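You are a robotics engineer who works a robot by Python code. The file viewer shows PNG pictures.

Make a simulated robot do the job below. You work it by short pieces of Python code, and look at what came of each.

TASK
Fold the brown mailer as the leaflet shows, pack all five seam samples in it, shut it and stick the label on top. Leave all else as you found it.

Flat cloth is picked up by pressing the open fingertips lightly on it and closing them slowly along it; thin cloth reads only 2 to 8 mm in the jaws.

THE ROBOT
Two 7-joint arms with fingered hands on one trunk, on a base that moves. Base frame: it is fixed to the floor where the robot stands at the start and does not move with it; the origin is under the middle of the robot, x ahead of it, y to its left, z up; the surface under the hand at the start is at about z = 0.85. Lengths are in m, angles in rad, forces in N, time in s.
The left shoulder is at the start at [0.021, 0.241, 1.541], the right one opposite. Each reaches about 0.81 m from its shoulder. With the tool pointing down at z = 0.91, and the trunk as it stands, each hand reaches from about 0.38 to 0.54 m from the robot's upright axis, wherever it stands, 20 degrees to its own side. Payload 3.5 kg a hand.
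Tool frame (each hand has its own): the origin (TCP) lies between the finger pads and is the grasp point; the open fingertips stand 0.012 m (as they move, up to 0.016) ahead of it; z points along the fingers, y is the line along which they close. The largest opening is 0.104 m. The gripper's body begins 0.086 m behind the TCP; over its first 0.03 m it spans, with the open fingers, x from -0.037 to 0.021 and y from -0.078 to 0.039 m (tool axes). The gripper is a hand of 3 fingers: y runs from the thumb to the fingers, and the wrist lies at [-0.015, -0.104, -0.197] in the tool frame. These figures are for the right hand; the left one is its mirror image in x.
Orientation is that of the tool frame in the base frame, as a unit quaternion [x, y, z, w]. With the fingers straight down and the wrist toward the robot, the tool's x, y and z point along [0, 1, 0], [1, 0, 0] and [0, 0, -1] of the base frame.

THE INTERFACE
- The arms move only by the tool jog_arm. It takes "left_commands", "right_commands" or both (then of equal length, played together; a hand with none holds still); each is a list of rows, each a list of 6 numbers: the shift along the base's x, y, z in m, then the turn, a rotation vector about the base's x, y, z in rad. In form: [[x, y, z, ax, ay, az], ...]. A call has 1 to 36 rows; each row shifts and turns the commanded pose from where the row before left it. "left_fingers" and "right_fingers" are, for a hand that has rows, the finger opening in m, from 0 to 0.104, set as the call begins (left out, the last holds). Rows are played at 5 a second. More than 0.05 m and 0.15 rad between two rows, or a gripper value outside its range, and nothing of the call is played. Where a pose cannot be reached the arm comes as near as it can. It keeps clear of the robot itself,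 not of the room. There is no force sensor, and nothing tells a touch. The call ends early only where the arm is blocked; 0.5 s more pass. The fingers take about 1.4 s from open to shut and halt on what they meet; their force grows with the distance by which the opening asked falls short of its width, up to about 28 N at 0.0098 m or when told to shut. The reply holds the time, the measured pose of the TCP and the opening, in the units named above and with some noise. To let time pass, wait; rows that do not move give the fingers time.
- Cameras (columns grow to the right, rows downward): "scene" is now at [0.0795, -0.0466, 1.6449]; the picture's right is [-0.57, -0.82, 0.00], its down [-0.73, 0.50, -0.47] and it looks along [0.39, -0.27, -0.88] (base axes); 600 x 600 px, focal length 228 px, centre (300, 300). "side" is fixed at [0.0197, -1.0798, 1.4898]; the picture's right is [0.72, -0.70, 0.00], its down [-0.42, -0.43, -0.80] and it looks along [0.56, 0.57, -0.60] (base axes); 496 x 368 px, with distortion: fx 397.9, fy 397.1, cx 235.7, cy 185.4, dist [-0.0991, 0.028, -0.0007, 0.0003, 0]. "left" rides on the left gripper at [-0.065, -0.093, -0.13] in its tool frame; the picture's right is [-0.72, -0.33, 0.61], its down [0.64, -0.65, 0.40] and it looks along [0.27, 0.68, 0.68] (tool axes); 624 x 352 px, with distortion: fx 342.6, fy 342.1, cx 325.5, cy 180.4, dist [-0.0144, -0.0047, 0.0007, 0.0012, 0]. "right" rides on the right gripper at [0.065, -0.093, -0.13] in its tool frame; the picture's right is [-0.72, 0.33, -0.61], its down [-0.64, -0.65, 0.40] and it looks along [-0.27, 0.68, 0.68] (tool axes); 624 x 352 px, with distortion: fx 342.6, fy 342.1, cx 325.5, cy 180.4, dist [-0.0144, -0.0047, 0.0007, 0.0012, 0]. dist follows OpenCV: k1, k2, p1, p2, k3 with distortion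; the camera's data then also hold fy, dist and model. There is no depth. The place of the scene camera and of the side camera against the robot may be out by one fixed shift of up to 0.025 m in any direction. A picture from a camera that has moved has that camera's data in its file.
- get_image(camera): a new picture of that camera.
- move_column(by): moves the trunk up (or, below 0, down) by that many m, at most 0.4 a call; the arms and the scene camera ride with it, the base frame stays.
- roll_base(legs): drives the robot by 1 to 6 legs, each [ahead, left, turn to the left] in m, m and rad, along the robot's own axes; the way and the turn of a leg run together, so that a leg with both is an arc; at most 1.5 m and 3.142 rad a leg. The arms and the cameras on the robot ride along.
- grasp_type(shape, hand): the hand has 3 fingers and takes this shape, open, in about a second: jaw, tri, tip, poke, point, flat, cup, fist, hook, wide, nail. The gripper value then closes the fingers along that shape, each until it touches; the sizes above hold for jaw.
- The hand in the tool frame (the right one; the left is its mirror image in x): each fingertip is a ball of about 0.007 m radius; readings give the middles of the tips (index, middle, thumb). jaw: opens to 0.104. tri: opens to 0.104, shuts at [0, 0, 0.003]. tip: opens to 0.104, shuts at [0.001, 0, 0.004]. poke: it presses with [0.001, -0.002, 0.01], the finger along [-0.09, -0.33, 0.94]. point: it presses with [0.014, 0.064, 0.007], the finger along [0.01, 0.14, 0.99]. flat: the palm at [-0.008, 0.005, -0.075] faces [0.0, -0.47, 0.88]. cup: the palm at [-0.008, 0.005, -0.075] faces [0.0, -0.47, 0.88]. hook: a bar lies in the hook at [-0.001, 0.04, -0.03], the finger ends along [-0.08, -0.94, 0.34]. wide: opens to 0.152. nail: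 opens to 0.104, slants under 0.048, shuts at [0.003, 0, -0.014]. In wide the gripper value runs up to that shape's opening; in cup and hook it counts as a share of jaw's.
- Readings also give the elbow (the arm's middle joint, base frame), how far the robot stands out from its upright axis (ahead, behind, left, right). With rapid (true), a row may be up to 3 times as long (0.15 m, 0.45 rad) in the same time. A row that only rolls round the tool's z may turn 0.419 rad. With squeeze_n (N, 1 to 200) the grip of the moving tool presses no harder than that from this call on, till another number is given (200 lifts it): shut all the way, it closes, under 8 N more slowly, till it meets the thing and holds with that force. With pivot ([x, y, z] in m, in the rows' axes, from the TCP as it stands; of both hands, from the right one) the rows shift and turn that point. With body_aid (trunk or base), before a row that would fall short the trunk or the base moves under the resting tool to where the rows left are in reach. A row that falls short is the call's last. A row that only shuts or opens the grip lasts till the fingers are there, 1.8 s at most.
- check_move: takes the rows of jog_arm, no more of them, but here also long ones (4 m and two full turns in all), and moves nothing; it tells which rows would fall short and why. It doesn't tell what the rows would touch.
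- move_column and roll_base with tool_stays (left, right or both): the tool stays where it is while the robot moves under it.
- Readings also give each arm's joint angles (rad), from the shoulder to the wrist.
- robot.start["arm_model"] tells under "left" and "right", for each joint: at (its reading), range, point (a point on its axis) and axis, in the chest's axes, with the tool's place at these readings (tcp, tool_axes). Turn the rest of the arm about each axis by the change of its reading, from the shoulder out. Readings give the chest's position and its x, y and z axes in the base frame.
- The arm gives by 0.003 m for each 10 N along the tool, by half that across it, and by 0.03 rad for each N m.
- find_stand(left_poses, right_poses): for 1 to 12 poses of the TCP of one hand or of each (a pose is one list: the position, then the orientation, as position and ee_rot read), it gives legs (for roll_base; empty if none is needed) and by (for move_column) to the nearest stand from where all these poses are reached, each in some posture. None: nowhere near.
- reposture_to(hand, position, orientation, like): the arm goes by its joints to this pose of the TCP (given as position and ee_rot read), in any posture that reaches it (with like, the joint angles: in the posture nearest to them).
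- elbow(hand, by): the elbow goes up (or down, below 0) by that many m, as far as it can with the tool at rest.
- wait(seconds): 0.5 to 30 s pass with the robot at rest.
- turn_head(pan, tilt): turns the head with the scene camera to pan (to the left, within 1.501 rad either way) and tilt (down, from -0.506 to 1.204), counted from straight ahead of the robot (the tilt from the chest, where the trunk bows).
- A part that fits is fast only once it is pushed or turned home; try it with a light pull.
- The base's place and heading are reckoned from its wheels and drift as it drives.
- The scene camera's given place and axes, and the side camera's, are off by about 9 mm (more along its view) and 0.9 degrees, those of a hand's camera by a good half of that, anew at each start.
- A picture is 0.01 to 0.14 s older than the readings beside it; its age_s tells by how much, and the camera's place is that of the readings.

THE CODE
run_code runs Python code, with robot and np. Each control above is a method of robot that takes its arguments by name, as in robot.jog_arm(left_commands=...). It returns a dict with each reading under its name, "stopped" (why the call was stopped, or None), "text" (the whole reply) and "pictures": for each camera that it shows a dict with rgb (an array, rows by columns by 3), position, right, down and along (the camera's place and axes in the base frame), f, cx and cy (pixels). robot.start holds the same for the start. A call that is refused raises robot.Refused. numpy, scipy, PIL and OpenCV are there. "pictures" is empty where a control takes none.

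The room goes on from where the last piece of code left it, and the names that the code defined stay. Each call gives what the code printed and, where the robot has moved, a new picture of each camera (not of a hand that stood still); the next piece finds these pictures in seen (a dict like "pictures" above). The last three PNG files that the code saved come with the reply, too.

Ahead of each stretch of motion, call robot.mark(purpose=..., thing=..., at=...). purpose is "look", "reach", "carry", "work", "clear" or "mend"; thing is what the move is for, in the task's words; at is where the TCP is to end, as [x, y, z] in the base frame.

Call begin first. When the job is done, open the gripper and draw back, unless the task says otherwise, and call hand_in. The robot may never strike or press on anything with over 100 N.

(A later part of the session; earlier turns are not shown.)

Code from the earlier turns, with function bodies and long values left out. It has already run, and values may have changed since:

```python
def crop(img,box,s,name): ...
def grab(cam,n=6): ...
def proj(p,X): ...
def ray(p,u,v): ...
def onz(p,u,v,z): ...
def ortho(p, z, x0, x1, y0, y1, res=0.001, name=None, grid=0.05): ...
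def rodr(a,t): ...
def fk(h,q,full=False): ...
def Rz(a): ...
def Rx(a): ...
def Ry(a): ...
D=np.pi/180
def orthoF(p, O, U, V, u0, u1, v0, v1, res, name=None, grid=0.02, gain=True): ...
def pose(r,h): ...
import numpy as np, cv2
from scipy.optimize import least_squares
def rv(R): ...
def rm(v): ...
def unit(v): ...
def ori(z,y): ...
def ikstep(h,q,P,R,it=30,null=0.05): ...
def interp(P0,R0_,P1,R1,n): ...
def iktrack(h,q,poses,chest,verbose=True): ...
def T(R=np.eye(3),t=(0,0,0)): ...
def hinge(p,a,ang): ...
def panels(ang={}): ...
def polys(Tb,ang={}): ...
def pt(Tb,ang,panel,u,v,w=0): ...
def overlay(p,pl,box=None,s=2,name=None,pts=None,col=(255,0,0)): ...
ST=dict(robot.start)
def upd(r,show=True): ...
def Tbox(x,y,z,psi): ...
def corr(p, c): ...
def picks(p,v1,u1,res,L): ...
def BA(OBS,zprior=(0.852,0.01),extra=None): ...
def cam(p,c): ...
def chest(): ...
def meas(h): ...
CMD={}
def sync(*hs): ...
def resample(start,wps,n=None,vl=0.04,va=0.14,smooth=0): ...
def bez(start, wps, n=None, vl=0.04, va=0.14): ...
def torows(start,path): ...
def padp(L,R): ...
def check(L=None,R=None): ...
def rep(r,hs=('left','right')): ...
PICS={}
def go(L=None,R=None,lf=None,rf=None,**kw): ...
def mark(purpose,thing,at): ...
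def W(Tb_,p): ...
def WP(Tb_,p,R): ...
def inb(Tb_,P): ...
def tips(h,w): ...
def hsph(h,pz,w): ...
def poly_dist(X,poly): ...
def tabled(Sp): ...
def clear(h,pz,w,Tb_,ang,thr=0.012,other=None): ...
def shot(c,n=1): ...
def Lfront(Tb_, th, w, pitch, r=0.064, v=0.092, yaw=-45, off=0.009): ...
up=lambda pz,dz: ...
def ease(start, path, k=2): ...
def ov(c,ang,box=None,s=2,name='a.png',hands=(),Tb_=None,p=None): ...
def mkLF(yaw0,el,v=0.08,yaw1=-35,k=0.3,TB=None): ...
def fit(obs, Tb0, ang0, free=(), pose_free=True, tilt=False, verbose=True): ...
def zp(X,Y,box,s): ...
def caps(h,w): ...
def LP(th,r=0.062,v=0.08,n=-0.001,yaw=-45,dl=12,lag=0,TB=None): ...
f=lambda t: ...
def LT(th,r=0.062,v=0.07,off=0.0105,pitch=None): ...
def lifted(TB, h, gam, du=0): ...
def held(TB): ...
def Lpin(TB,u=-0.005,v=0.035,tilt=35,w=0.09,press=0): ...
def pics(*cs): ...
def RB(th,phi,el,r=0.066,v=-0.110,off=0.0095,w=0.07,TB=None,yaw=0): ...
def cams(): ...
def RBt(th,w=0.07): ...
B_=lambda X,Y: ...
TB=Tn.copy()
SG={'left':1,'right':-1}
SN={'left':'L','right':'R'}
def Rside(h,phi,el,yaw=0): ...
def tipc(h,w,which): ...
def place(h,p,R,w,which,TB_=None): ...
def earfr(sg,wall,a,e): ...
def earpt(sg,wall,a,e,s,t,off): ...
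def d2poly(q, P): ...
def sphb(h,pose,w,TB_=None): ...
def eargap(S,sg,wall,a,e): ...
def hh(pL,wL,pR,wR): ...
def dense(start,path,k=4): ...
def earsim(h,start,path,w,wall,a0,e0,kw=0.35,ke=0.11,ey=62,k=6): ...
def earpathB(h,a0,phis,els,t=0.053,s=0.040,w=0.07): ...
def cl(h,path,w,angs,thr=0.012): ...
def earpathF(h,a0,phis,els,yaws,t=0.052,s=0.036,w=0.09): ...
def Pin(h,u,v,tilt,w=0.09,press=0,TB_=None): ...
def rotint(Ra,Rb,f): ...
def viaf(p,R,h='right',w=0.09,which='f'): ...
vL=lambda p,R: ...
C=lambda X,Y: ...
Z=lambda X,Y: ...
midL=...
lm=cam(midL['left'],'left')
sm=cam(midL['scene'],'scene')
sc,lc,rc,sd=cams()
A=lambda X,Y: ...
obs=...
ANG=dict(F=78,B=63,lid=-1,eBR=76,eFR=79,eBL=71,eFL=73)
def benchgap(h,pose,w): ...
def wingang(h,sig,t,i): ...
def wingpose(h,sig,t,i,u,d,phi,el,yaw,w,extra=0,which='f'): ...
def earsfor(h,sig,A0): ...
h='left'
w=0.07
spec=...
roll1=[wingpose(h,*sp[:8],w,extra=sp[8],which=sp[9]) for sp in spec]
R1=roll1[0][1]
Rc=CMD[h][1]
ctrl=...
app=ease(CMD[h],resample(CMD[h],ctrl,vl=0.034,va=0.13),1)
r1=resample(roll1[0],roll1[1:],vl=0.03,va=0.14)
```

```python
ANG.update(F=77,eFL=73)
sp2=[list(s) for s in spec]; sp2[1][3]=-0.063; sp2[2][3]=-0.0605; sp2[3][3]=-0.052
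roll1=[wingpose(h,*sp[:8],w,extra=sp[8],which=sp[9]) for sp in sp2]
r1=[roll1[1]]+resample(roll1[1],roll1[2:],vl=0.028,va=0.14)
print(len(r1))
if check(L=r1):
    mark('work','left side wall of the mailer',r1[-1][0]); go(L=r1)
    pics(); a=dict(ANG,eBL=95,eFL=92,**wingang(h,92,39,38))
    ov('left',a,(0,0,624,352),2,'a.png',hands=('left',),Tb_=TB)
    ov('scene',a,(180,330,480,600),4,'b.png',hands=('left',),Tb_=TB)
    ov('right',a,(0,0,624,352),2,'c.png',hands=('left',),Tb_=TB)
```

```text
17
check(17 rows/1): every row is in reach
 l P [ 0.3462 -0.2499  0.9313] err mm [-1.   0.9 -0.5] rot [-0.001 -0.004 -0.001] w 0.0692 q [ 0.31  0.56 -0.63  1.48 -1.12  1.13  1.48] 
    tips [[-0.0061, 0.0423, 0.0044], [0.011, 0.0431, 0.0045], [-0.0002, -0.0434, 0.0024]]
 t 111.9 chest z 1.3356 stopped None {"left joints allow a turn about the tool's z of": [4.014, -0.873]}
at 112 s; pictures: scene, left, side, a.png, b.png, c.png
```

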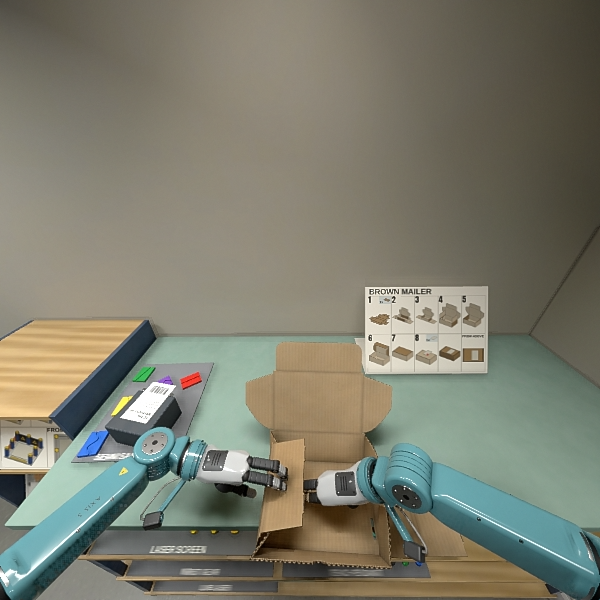

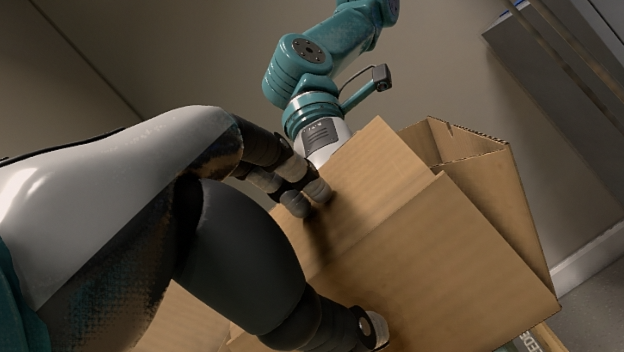

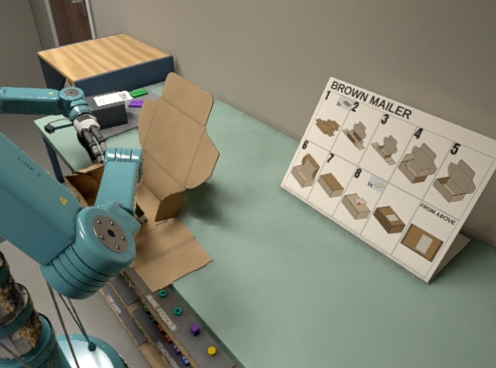

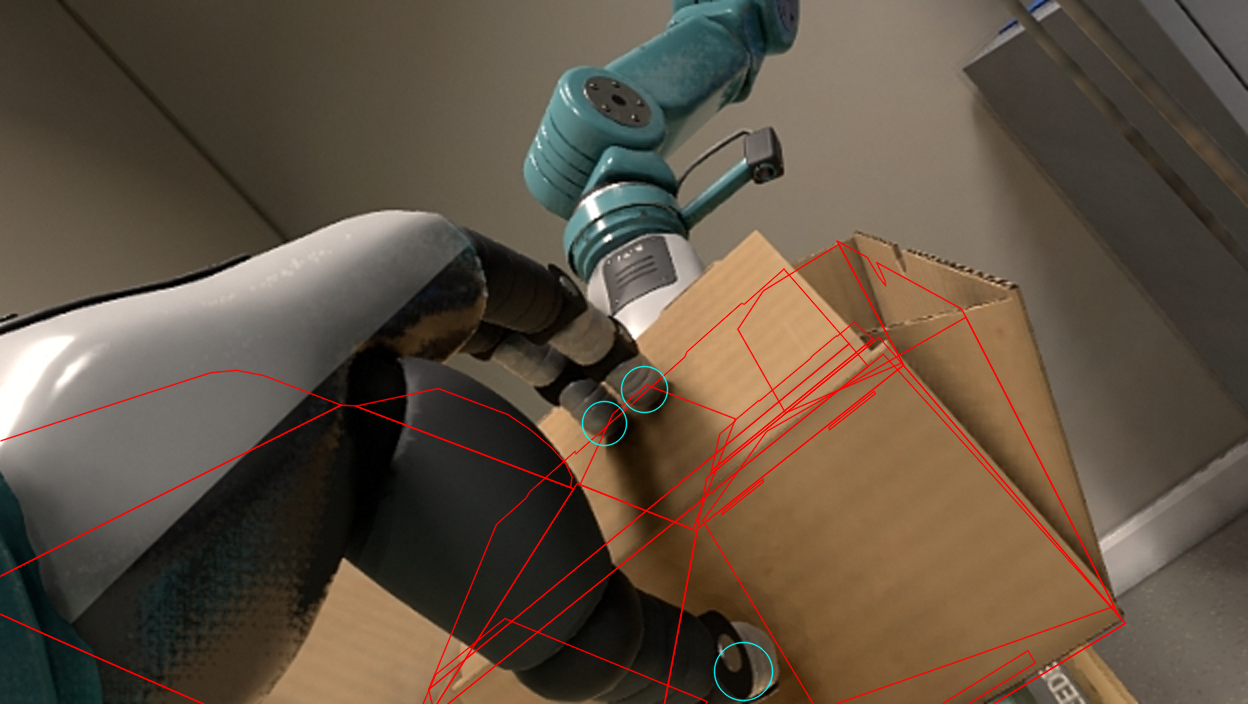

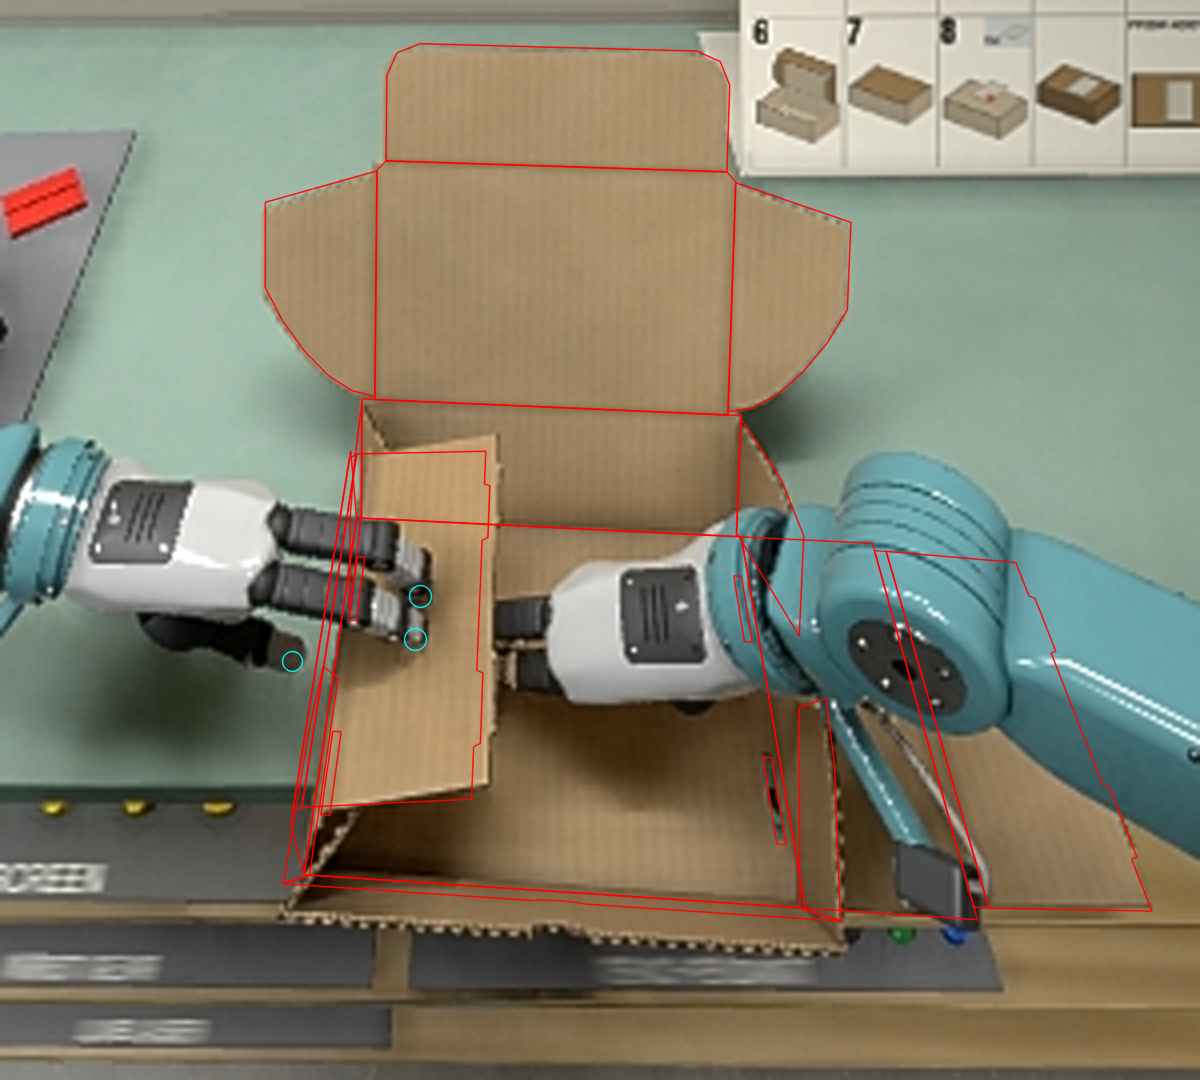

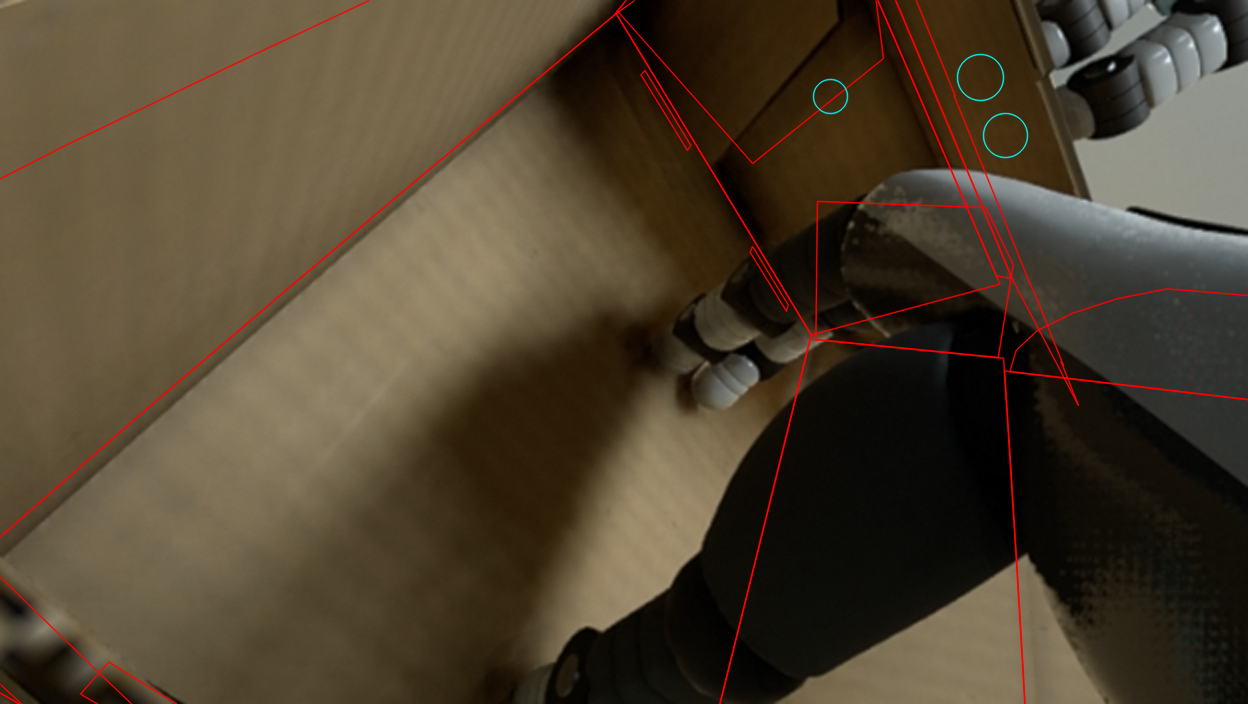

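```python
sc,lc,rc,sd=cams()
A=lambda X,Y: zp(X,Y,(180,330),4)
obs=[(lc,Z(886,341),'sL',(-0.0775,0.199)),(lc,Z(756,230),'iL',(-0.071,0.282)),(lc,Z(1018,287),'F',(-0.156,0.1165)),(lc,Z(857,233),'F',(-0.156,-0.1165)),(lc,Z(1123,618),'base',(-0.0775,0.1195)),(lc,Z(880,333),'eFL',(-0.1505,0.1645)),
(sc,A(497,434),'iL',(0.071,0.282)),(sc,A(489,785),'iL',(-0.071,0.282)),(sc,A(283,913),'F',(-0.156,0.1165)),(sc,A(843,950),'F',(-0.156,-0.1165)),(sc,A(363,399),'B',(0.156,0.1165)),(sc,A(386,160),'lid',(0.3075,0.103)),(sc,A(386,445),'eBL',((0.154,0.1165),(0.1505,0.1645))),(sc,A(350,818),'eFL',((-0.154,0.1165),(-0.1505,0.1645)))]
Tn,an=fit(obs,TB,dict(ANG,eBL=105,eFL=105,sL=98,tL=30,iL=30),free=('B','eBL','eFL','F','sL','tL','iL'),pose_free=False)
crop(PICS['left']['rgb'],(360,100,560,260),6,'a.png')
ov('left',an,(260,80,624,352),3.4,'b.png',hands=('left',),Tb_=TB)
crop(PICS['scene']['rgb'],(235,410,335,580),7,'c.png')
```

```text
pos [ 0.3447 -0.3529  0.8525] yaw -7.3 tilt [0. 0. 1.] {'B': 62.9, 'eBL': 120.9, 'eFL': 149.3, 'F': 69.3, 'sL': 113.5, 'tL': -101.6, 'iL': 136.3} res [4.5 2.4 2.7 1.  2.7 8.1 0.8 0.7 2.4 2.7 0.4 0.1 0.  5.2]
at 112 s; pictures: a.png, b.png, c.png
```

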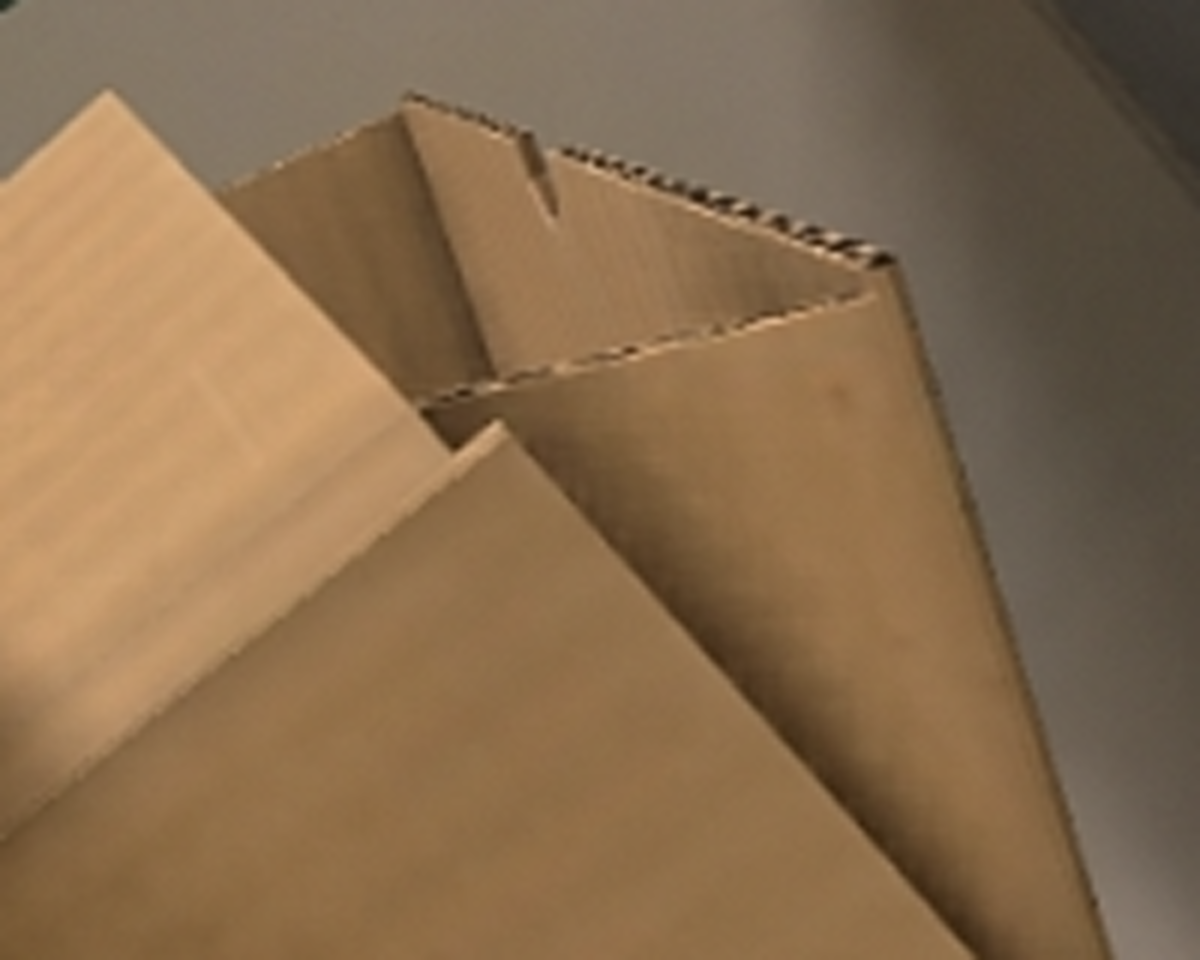

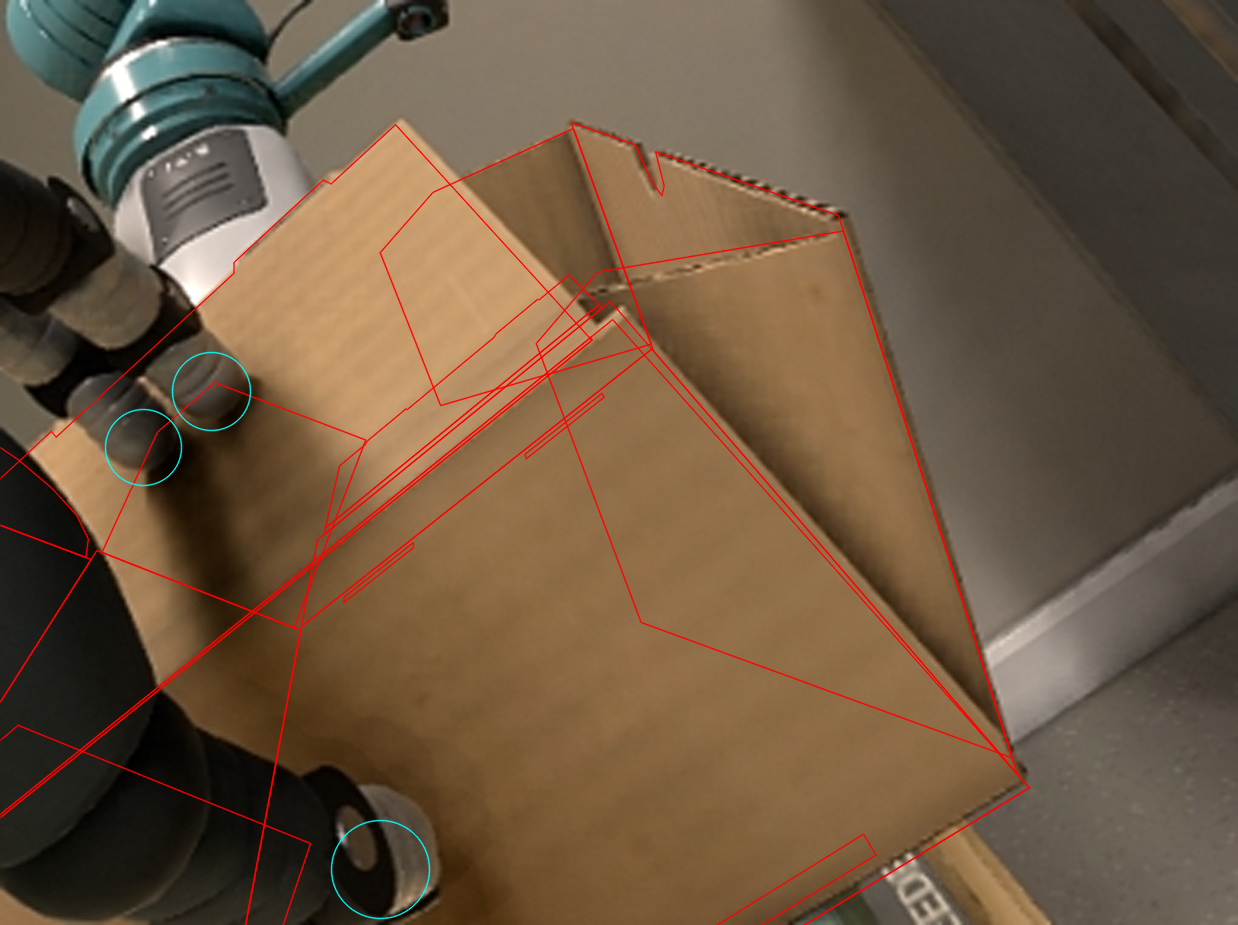

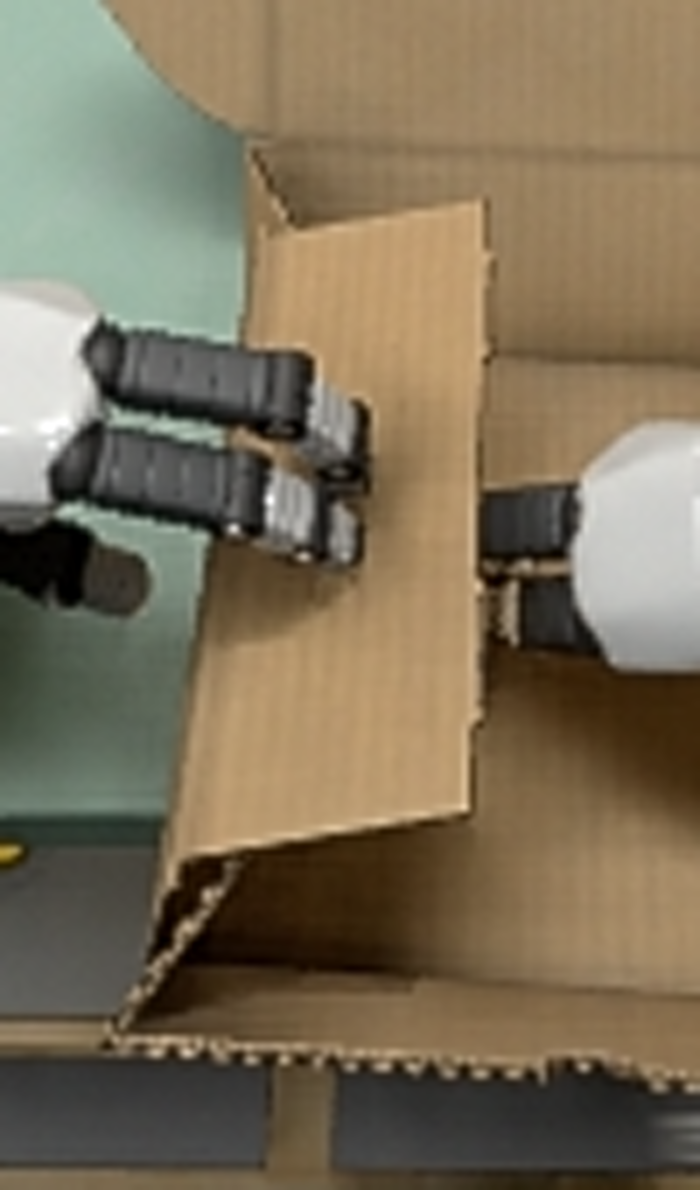

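```python
def fit2(obs,Tb0,ang0,groups,pose=False,verbose=True,camfree=()):
    psi=0
    def unpack(x):
        Tn=Tb0.copy()
        if pose: Tn[:3,:3]=Rz(x[2])@Tb0[:3,:3]; Tn[:2,3]=Tb0[:2,3]+x[:2]
        a=dict(ang0)
        for i,g in enumerate(groups):
            for k in ([g] if isinstance(g,str) else g): a[k]=x[3+i]
        return Tn,a
    ng=len(groups)
    def res(x):
        Tn,a=unpack(x);Pn=panels(a);r=[]
        for p,px,pan,uv in obs:
            px=np.array(px,float)
            for j,c in enumerate(camfree):
                if p is c: px=px+x[3+ng+2*j:5+ng+2*j]
            M=Tn@Pn[pan][0]; uv=np.array(uv,float)
            if uv.ndim==1: r+=list(proj(p,(M@np.r_[uv[:2],uv[2] if len(uv)>2 else 0,1])[:3])-px)
            else:
                A_,B_=[(M@np.r_[q[:2],q[2] if len(q)>2 else 0,1])[:3]-p['position'] for q in uv]; n=unit(np.cross(A_,B_)); r+=[p['f']*(ray(p,*px)@n),0]
        return np.r_[r,x[:3]*0.1,(x[3:3+ng]-x0[3:3+ng])*0.01,x[3+ng:]*0.2]
    x0=np.r_[np.zeros(3),[ang0.get(g if isinstance(g,str) else g[0],0) for g in groups],np.zeros(2*len(camfree))]
    s=least_squares(res,x0,x_scale=np.r_[[0.01]*3,[1]*(len(x0)-3)],loss='soft_l1',f_scale=1.5)
    Tn,a=unpack(s.x)
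    if verbose: print('pos',Tn[:3,3].round(4),'yaw %.1f'%(np.arctan2(Tn[1,0],Tn[0,0])/D),{str(g):round(float(v),1) for g,v in zip(groups,s.x[3:])},'cam',s.x[3+ng:].round(1),'res',np.hypot(*s.fun[:2*len(obs)].reshape(-1,2).T).round(1))
    return Tn,a
A=lambda X,Y: zp(X,Y,(235,410),7); L6=lambda X,Y: zp(X,Y,(360,100),6)
o=-0.0025
obs=[(lc,L6(502,420),'sL',(-0.0775,0.199)),(lc,L6(108,88),'iL',(-0.071,0.282,o)),(lc,L6(897,260),'F',(-0.156,0.1165,o)),(lc,L6(405,92),'F',(-0.156,-0.1165)),(lc,Z(1123,618),'base',(-0.0775,0.1195)),(lc,L6(430,400),'eFL',((-0.154,0.1165),(-0.1505,0.1645))),
(sc,A(486,199),'iL',(0.071,0.282,o)),(sc,A(470,812),'iL',(-0.071,0.282,o)),(sc,A(183,860),'iL',(-0.0735,0.206,o)),(sc,A(268,236),'iL',(0.0735,0.206,o)),(sc,A(108,1042),'F',(-0.156,0.1165)),(sc,A(248,138),'B',(0.156,0.1165)),(sc,A(297,226),'eBL',((0.154,0.1165),(0.1505,0.1645))),(sc,A(235,860),'eFL',((-0.154,0.1165),(-0.1505,0.1645)))]
Tn,an=fit2(obs,TB,dict(ANG,eBL=105,eFL=105,sL=98,tL=30,iL=30),['B','eBL','eFL','F','sL',('tL','iL')],camfree=(lc,))
ov('scene',an,(235,410,335,580),7,'c.png',hands=('left',),Tb_=TB)
M=TB@panels(an)['iL'][0]
for t in ST['left_fingertips']:
    P=meas('left')[0]+meas('left')[1]@np.array(t); print(inb(TB,P).round(4),(np.linalg.inv(M)@np.r_[P,1]).round(4))
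```

```text
pos [ 0.3447 -0.3529  0.8525] yaw -7.3 {'B': 63.1, 'eBL': 122.1, 'eFL': 133.4, 'F': 70.8, 'sL': 100.7, "('tL', 'iL')": 28.6} cam [-1.8  2. ] res [3.2 0.2 2.4 0.6 2.8 0.5 0.8 1.1 1.  0.6 0.9 0.  0.  0.5]
[-0.0178  0.0671  0.1026] [-0.0178  0.244  -0.0051  1.    ]
[-0.0007  0.0664  0.1031] [-7.000e-04  2.448e-01 -5.300e-03  1.000e+00]
[-0.0116  0.134   0.049 ] [-0.0116  0.1618  0.0193  1.    ]
at 112 s; pictures: c.png
```

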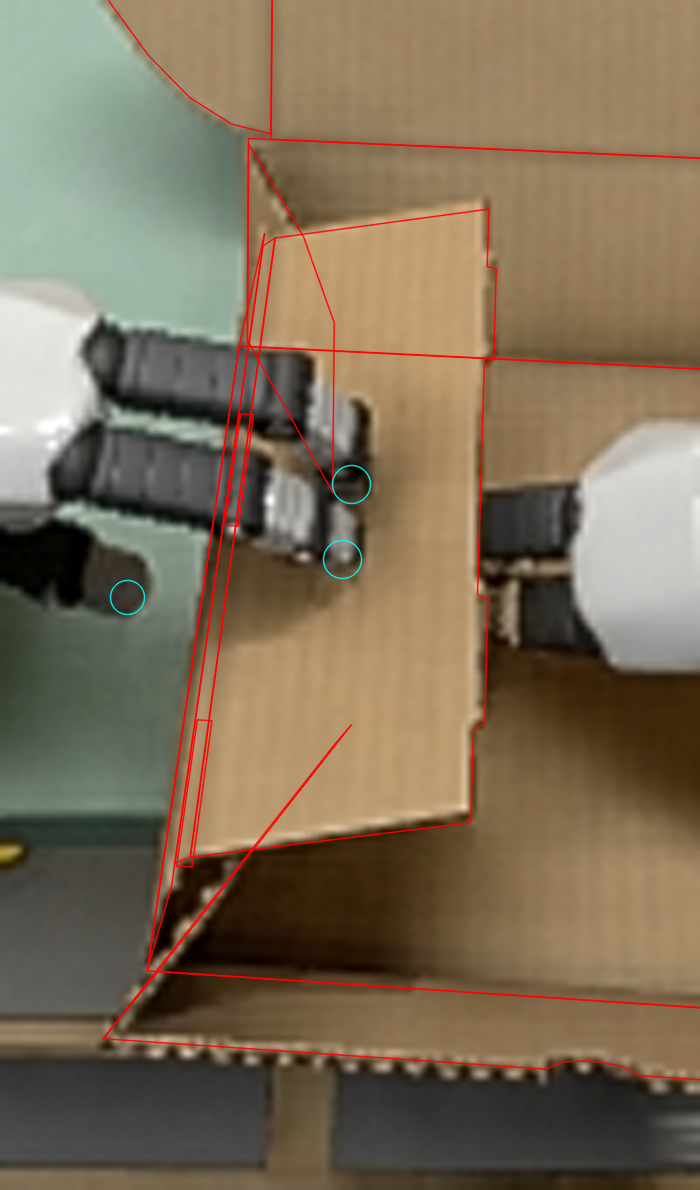

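```python
ANG=dict(F=71,B=63,lid=-1,eBR=76,eFR=79,eBL=122,eFL=130,sL=101,tL=28.5,iL=28.5)
def axis_at(S,idx,v):
    P=S[idx]; o=np.argsort(P[:,1]); return np.array([np.interp(v,P[o,1],P[o,k]) for k in range(4)])
def twoear(B,F,eB,eF,preB=0.0,preF=0.0,dl=0.002,el=4,vt=-0.108,wfix=None,sc_=(0.073,0.048)):
    cB=earpt(-1,'B',B,eB,*sc_,0.001); cF=earpt(-1,'F',F,eF,*sc_,0.001)
    def mk(x): return WP(TB,np.array([x[0],vt-0.004,x[1]]),Rside('right',90+x[2],el))
    def res(x):
        S=sphb('right',mk(x),wfix or x[3]); m=axis_at(S,np.arange(19,40),cB[1]); t=axis_at(S,np.arange(40,58),cF[1])
        return [m[0]-cB[0]-dl,t[0]-cF[0]+dl,3*(m[2]-m[3]-cB[2]+preB),3*(t[2]-t[3]-cF[2]+preF),1e-4*(x[3]-0.08)]
    s=least_squares(res,[0,0.1,0,0.08],x_scale=[0.01,0.01,1,0.01],bounds=([-1,0,-30,0.0],[1,1,30,0.104]))
    return mk(s.x),wfix or s.x[3],s.x,np.round(s.fun,4),cB,cF
for B,F in [(63,71),(72,77),(81,83.5),(90,90)]:
    pz,ww,x,f,cB,cF=twoear(B,F,76,79); a=dict(ANG,B=B,F=F)
    print(B,F,x.round(4),f,cB.round(3),cF.round(3),clear('right',pz,ww,TB,a,0.02))
RE,wE,_,_,_,_=twoear(63,71,76,79,-0.012,-0.012)
Ra=CMD['right'][1]
ctrlR=[(CMD['right'][0]+[0,-0.003,0.03],Ra),(W(TB,np.array([0.003,-0.045,0.095])),rotint(Ra,RE[1],0.12)),(W(TB,np.array([0.0,-0.075,0.145])),rotint(Ra,RE[1],0.42)),(W(TB,np.array([0.0,-0.105,0.148])),rotint(Ra,RE[1],0.75)),(RE[0]+[0,0,0.015],rotint(Ra,RE[1],0.95)),RE]
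pathR=resample(CMD['right'],ctrlR,vl=0.035,va=0.145)
L2=wingpose('left',91,43,43,-0.008,0.043,180,52,0,0.06,extra=-0.001)
aL=dict(ANG,sL=91,tL=43,iL=43)
print('L2 tips',sphb('left',L2,0.06)[[18,39,57],:3].round(4),clear('left',L2,0.06,TB,aL),inb(TB,L2[0]),inb(TB,CMD['left'][0]))
for i,pz in enumerate(pathR): print(i,inb(TB,pz[0]).round(3),clear('right',pz,0.104,TB,aL,0.015),'hh %.3f'%hh(L2,0.06,pz,0.104))
_=iktrack('right',ST['right_joint angles'],pathR[::3],chest()); check(R=pathR)
```

```text
63 71 [2.4000e-03 9.7700e-02 5.6087e+00 1.0400e-01] [-0.004  0.004 -0.     0.     0.   ] [ 0.069 -0.129  0.086] [-0.057 -0.127  0.084] {'eBR': '0(y64,z-17)', 'eFR': '0(y-57,z-12)'}
72 77 [1.0000e-04 9.5300e-02 6.4787e+00 8.3800e-02] [-0.  0. -0.  0.  0.] [ 0.056 -0.129  0.084] [-0.048 -0.127  0.082] {'eBR': '0(y56,z-16)', 'eFR': '0(y-50,z-16)'}
81 83.5 [-1.5000e-03  9.1500e-02  7.4174e+00  4.9500e-02] [ 0. -0. -0.  0. -0.] [ 0.043 -0.129  0.079] [-0.039 -0.127  0.078] {'eBR': '0(y44,z-14)', 'eFR': '0(y-39,z-13)'}
90 90 [-3.8000e-03  8.5800e-02  8.5055e+00  2.1500e-02] [ 0. -0. -0.  0. -0.] [ 0.031 -0.129  0.073] [-0.031 -0.127  0.073] {'eBR': '0(y33,z-13)', 'eFR': '0(y-28,z-12)'}
L2 tips [[-0.0165  0.0705  0.0949]
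 [ 0.0005  0.0705  0.0949]
 [-0.0105  0.1307  0.0501]] {'sL': '4(y-37,z2)', 'iL': '1(y36,z4)'} [-0.0105      0.10237275  0.07563464] [-0.0105      0.10157267  0.07928593]
0 [ 0.005 -0.038  0.039] {'iL': '5(y63,z-40)'} hh 0.033
1 [ 0.004 -0.042  0.072] {'iL': '10(y64,z-12)'} hh 0.038
2 [ 0.003 -0.047  0.098] {} hh 0.045
3 [ 0.002 -0.054  0.109] {} hh 0.054
4 [ 0.001 -0.06   0.12 ] {} hh 0.066
5 [ 0.001 -0.067  0.131] {} hh 0.080
6 [ 0.    -0.073  0.142] {} hh 0.095
7 [-0.    -0.08   0.145] {} hh 0.107
8 [-0.    -0.086  0.146] {} hh 0.119
9 [-0.    -0.092  0.147] {} hh 0.130
10 [ 0.    -0.098  0.147] {} hh 0.141
11 [ 0.    -0.104  0.148] {} hh 0.153
12 [ 0.001 -0.107  0.142] {} hh 0.159
13 [ 0.001 -0.109  0.134] {} hh 0.164
14 [ 0.002 -0.111  0.127] {} hh 0.170
15 [ 0.002 -0.112  0.11 ] {'eBR': '12(y64,z-17)', 'eFR': '11(y-57,z-13)'} hh 0.171
r [ 0.49  0.65 -1.05  1.9   0.86 -0.87 -0.63] err 0.000 0.00 elb [ 0.15 -0.4  -0.22] wr [ 0.31 -0.18 -0.24]
r [ 0.38  0.75 -0.77  2.    1.25 -0.87 -0.56] err 0.000 0.00 elb [ 0.13 -0.43 -0.21] wr [ 0.32 -0.24 -0.2 ]
r [ 0.18  0.77 -0.5   1.97  1.58 -0.83 -0.56] err 0.000 0.00 elb [ 0.08 -0.44 -0.22] wr [ 0.32 -0.29 -0.21]
r [-0.04  0.66 -0.26  1.87  1.83 -0.85 -0.58] err 0.000 0.00 elb [ 0.04 -0.42 -0.24] wr [ 0.3  -0.33 -0.25]
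r [-0.19  0.5  -0.09  1.78  1.99 -0.88 -0.52] err 0.000 0.00 elb [-0.   -0.38 -0.27] wr [ 0.27 -0.35 -0.3 ]
r [-0.26  0.3  -0.    1.61  2.1  -0.89 -0.48] err 0.000 0.00 elb [-0.03 -0.33 -0.29] wr [ 0.24 -0.33 -0.37]
check(16 rows/1): every row is in reach
at 112 s; pictures: scene, side
```

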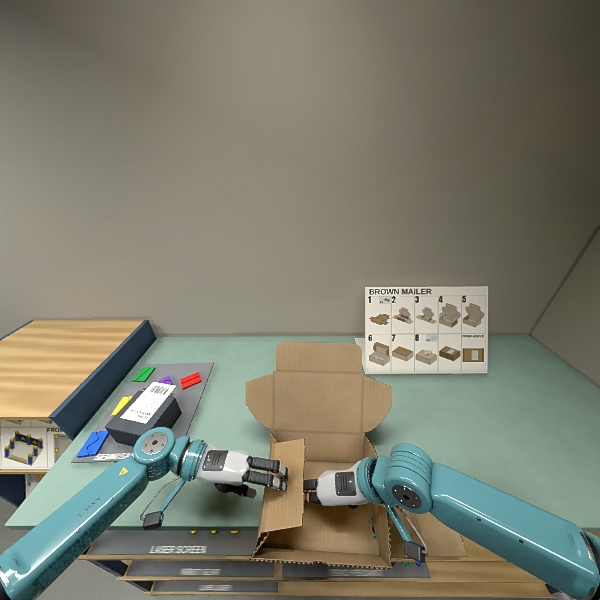

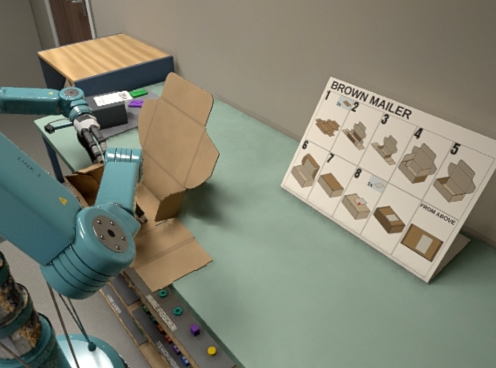

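```python
L2=wingpose('left',89,44,44,-0.008,0.042,180,52,0,0.06,extra=-0.001)
pl=dense(CMD['left'],[L2],2)
mark('work','left inner wall of the mailer',L2[0]); go(L=pl,lf=0.06)
pics(); aL=dict(ANG,sL=90,tL=44,iL=44,eBL=110,eFL=110)
ov('left',aL,(260,80,624,352),3.4,'b.png',hands=('left',),Tb_=TB)
ov('scene',aL,(235,410,335,580),7,'c.png',hands=('left',),Tb_=TB)
crop(PICS['right']['rgb'],(260,0,624,220),3.4,'a.png')
```

```text
l P [ 0.3471 -0.247   0.9285] err mm [-0.7 -0.8  0.3] rot [-0.013 -0.004  0.002] w 0.0633 q [ 0.31  0.58 -0.64  1.49 -1.14  1.12  1.5 ] 
    tips [[-0.0063, 0.0381, 0.0043], [0.0109, 0.0432, 0.0027], [0.0002, -0.0388, 0.0029]]
 t 112.8 chest z 1.3356 stopped None {"left joints allow a turn about the tool's z of": [4.014, -0.873]}
at 113 s; pictures: scene, left, side, b.png, c.png, a.png
```

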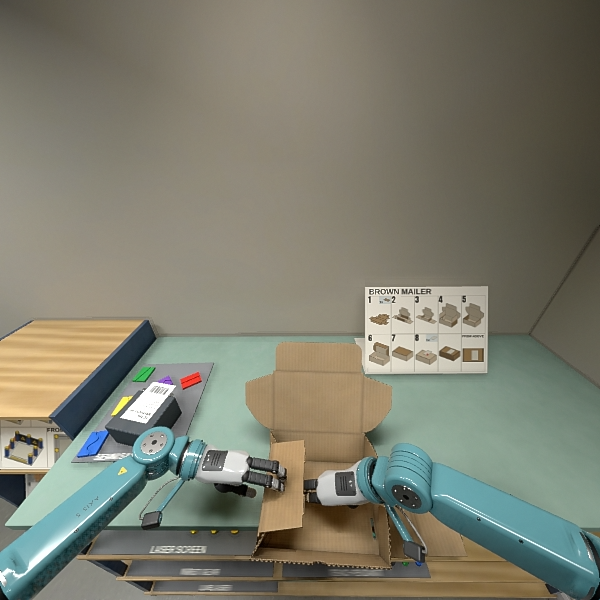

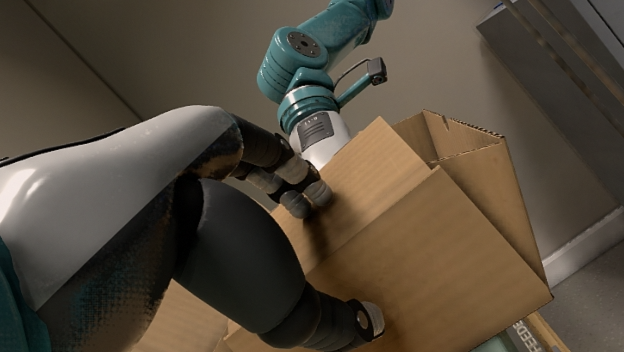

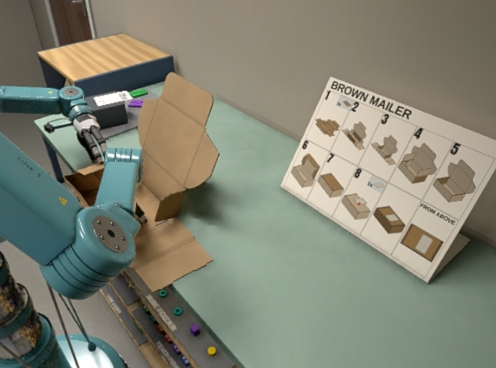

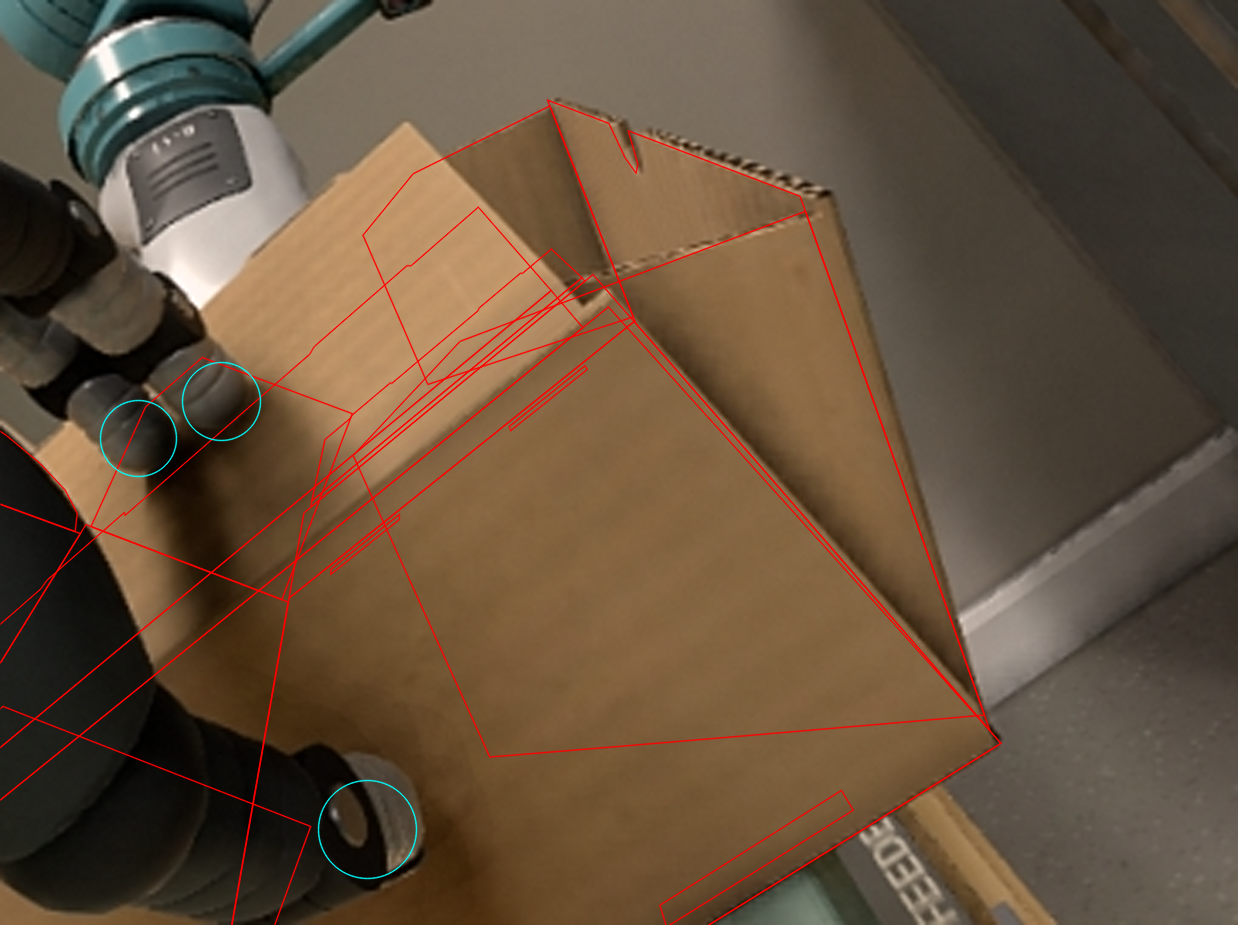

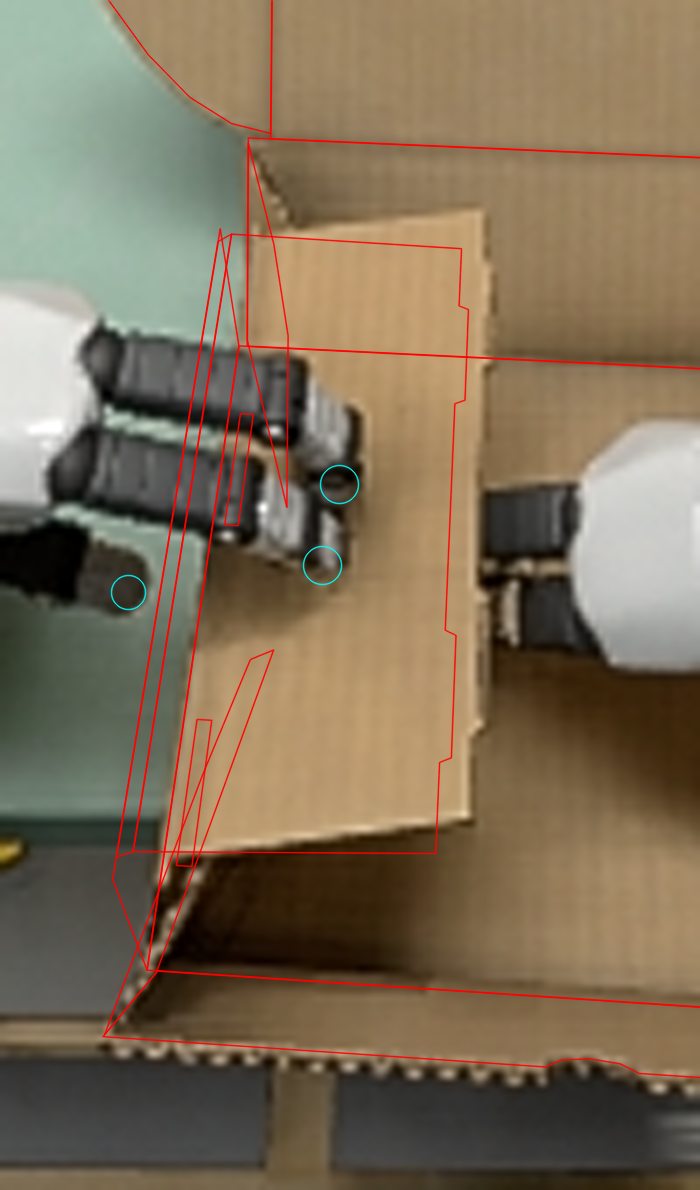

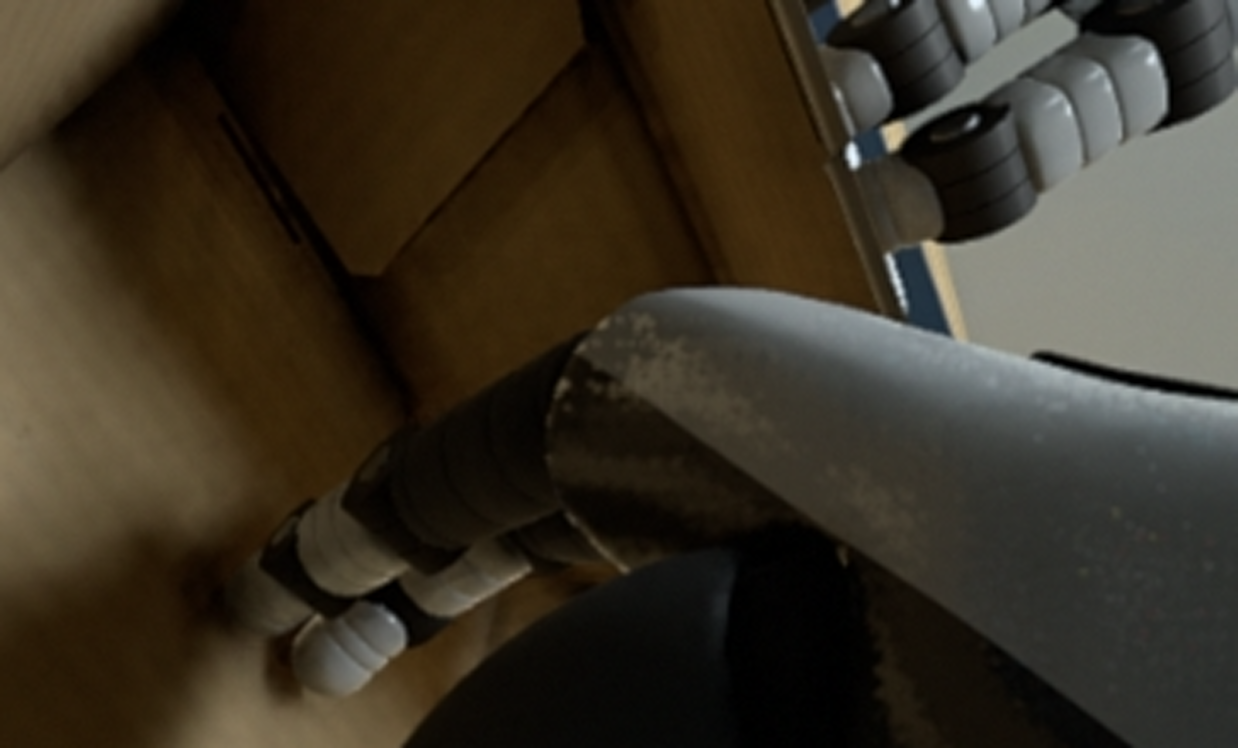

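```python
L3=wingpose('left',89,27,27,-0.008,0.040,180,47,0,0.06)
print(sphb('left',L3,0.06)[[18,39,57],:3].round(4))
aL=dict(ANG,sL=89,tL=27,iL=27,eBL=97,eFL=95)
RE,wE,_,_,_,_=twoear(63,71,76,79,-0.011,-0.011)
RE=(RE[0]+TB[:3,0]*0.002,RE[1])
ctrlR=[(CMD['right'][0]+[0,-0.004,0.03],Ra),(W(TB,np.array([0.003,-0.046,0.095])),rotint(Ra,RE[1],0.12)),(W(TB,np.array([0.0,-0.075,0.14])),rotint(Ra,RE[1],0.42)),(W(TB,np.array([0.0,-0.102,0.14])),rotint(Ra,RE[1],0.75)),(RE[0]+[0,0,0.012],rotint(Ra,RE[1],0.95)),RE]
pathR=resample(CMD['right'],ctrlR,vl=0.035,va=0.145)
for i,pz in enumerate(pathR):
    c=clear('right',pz,0.104,TB,aL,0.015)
    if c: print(i,c)
PR=[CMD['right']]*2+pathR
PL=dense(CMD['left'],[L3],3); PL+=[PL[-1]]*(len(PR)-len(PL))
if check(L=PL,R=PR):
    mark('reach','right ears of the mailer, to draw the front and back walls upright',RE[0]); go(L=PL,R=PR,rf=0.104)
    pics()
    ov('scene',aL,(220,330,460,600),4.4,'a.png',hands=('left','right'),Tb_=TB)
    ov('right',aL,(0,0,624,352),2,'b.png',hands=('right',),Tb_=TB)
    ov('side',aL,(40,60,260,300),5,'c.png',hands=('right',),Tb_=TB)
```

```text
[[-0.0165  0.0913  0.1171]
 [ 0.0005  0.0913  0.1171]
 [-0.0105  0.1473  0.0673]]
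15 {'eBR': '10(y64,z-17)', 'eFR': '11(y-57,z-13)'}
check(18 rows/1): every row is in reach
 l P [ 0.348  -0.2304  0.9466] err mm [-1.7  0.7 -1. ] rot [0.004 0.002 0.001] w 0.0594 q [ 0.29  0.6  -0.59  1.48 -1.05  1.18  1.45] 
    tips [[-0.0055, 0.0367, 0.0037], [0.0113, 0.0373, 0.0037], [0.0002, -0.0388, 0.0029]]
 r P [ 0.3343 -0.4661  0.9604] err mm [-0.6 -1.6 -0.8] rot [-0.     0.001  0.003] w 0.0984 q [-0.23  0.53 -0.25  1.6   2.48 -0.71 -0.7 ] 
    tips [[0.0058, 0.0568, 0.0028], [-0.0111, 0.0589, 0.0046], [0.0008, -0.06, 0.0016]]
 t 117.5 chest z 1.335 stopped None {"left joints allow a turn about the tool's z of": [4.189, -0.873], "right joints allow a turn about the tool's z of": [3.665, -1.571]}
at 118 s; pictures: scene, right, left, side, a.png, b.png, c.png
```

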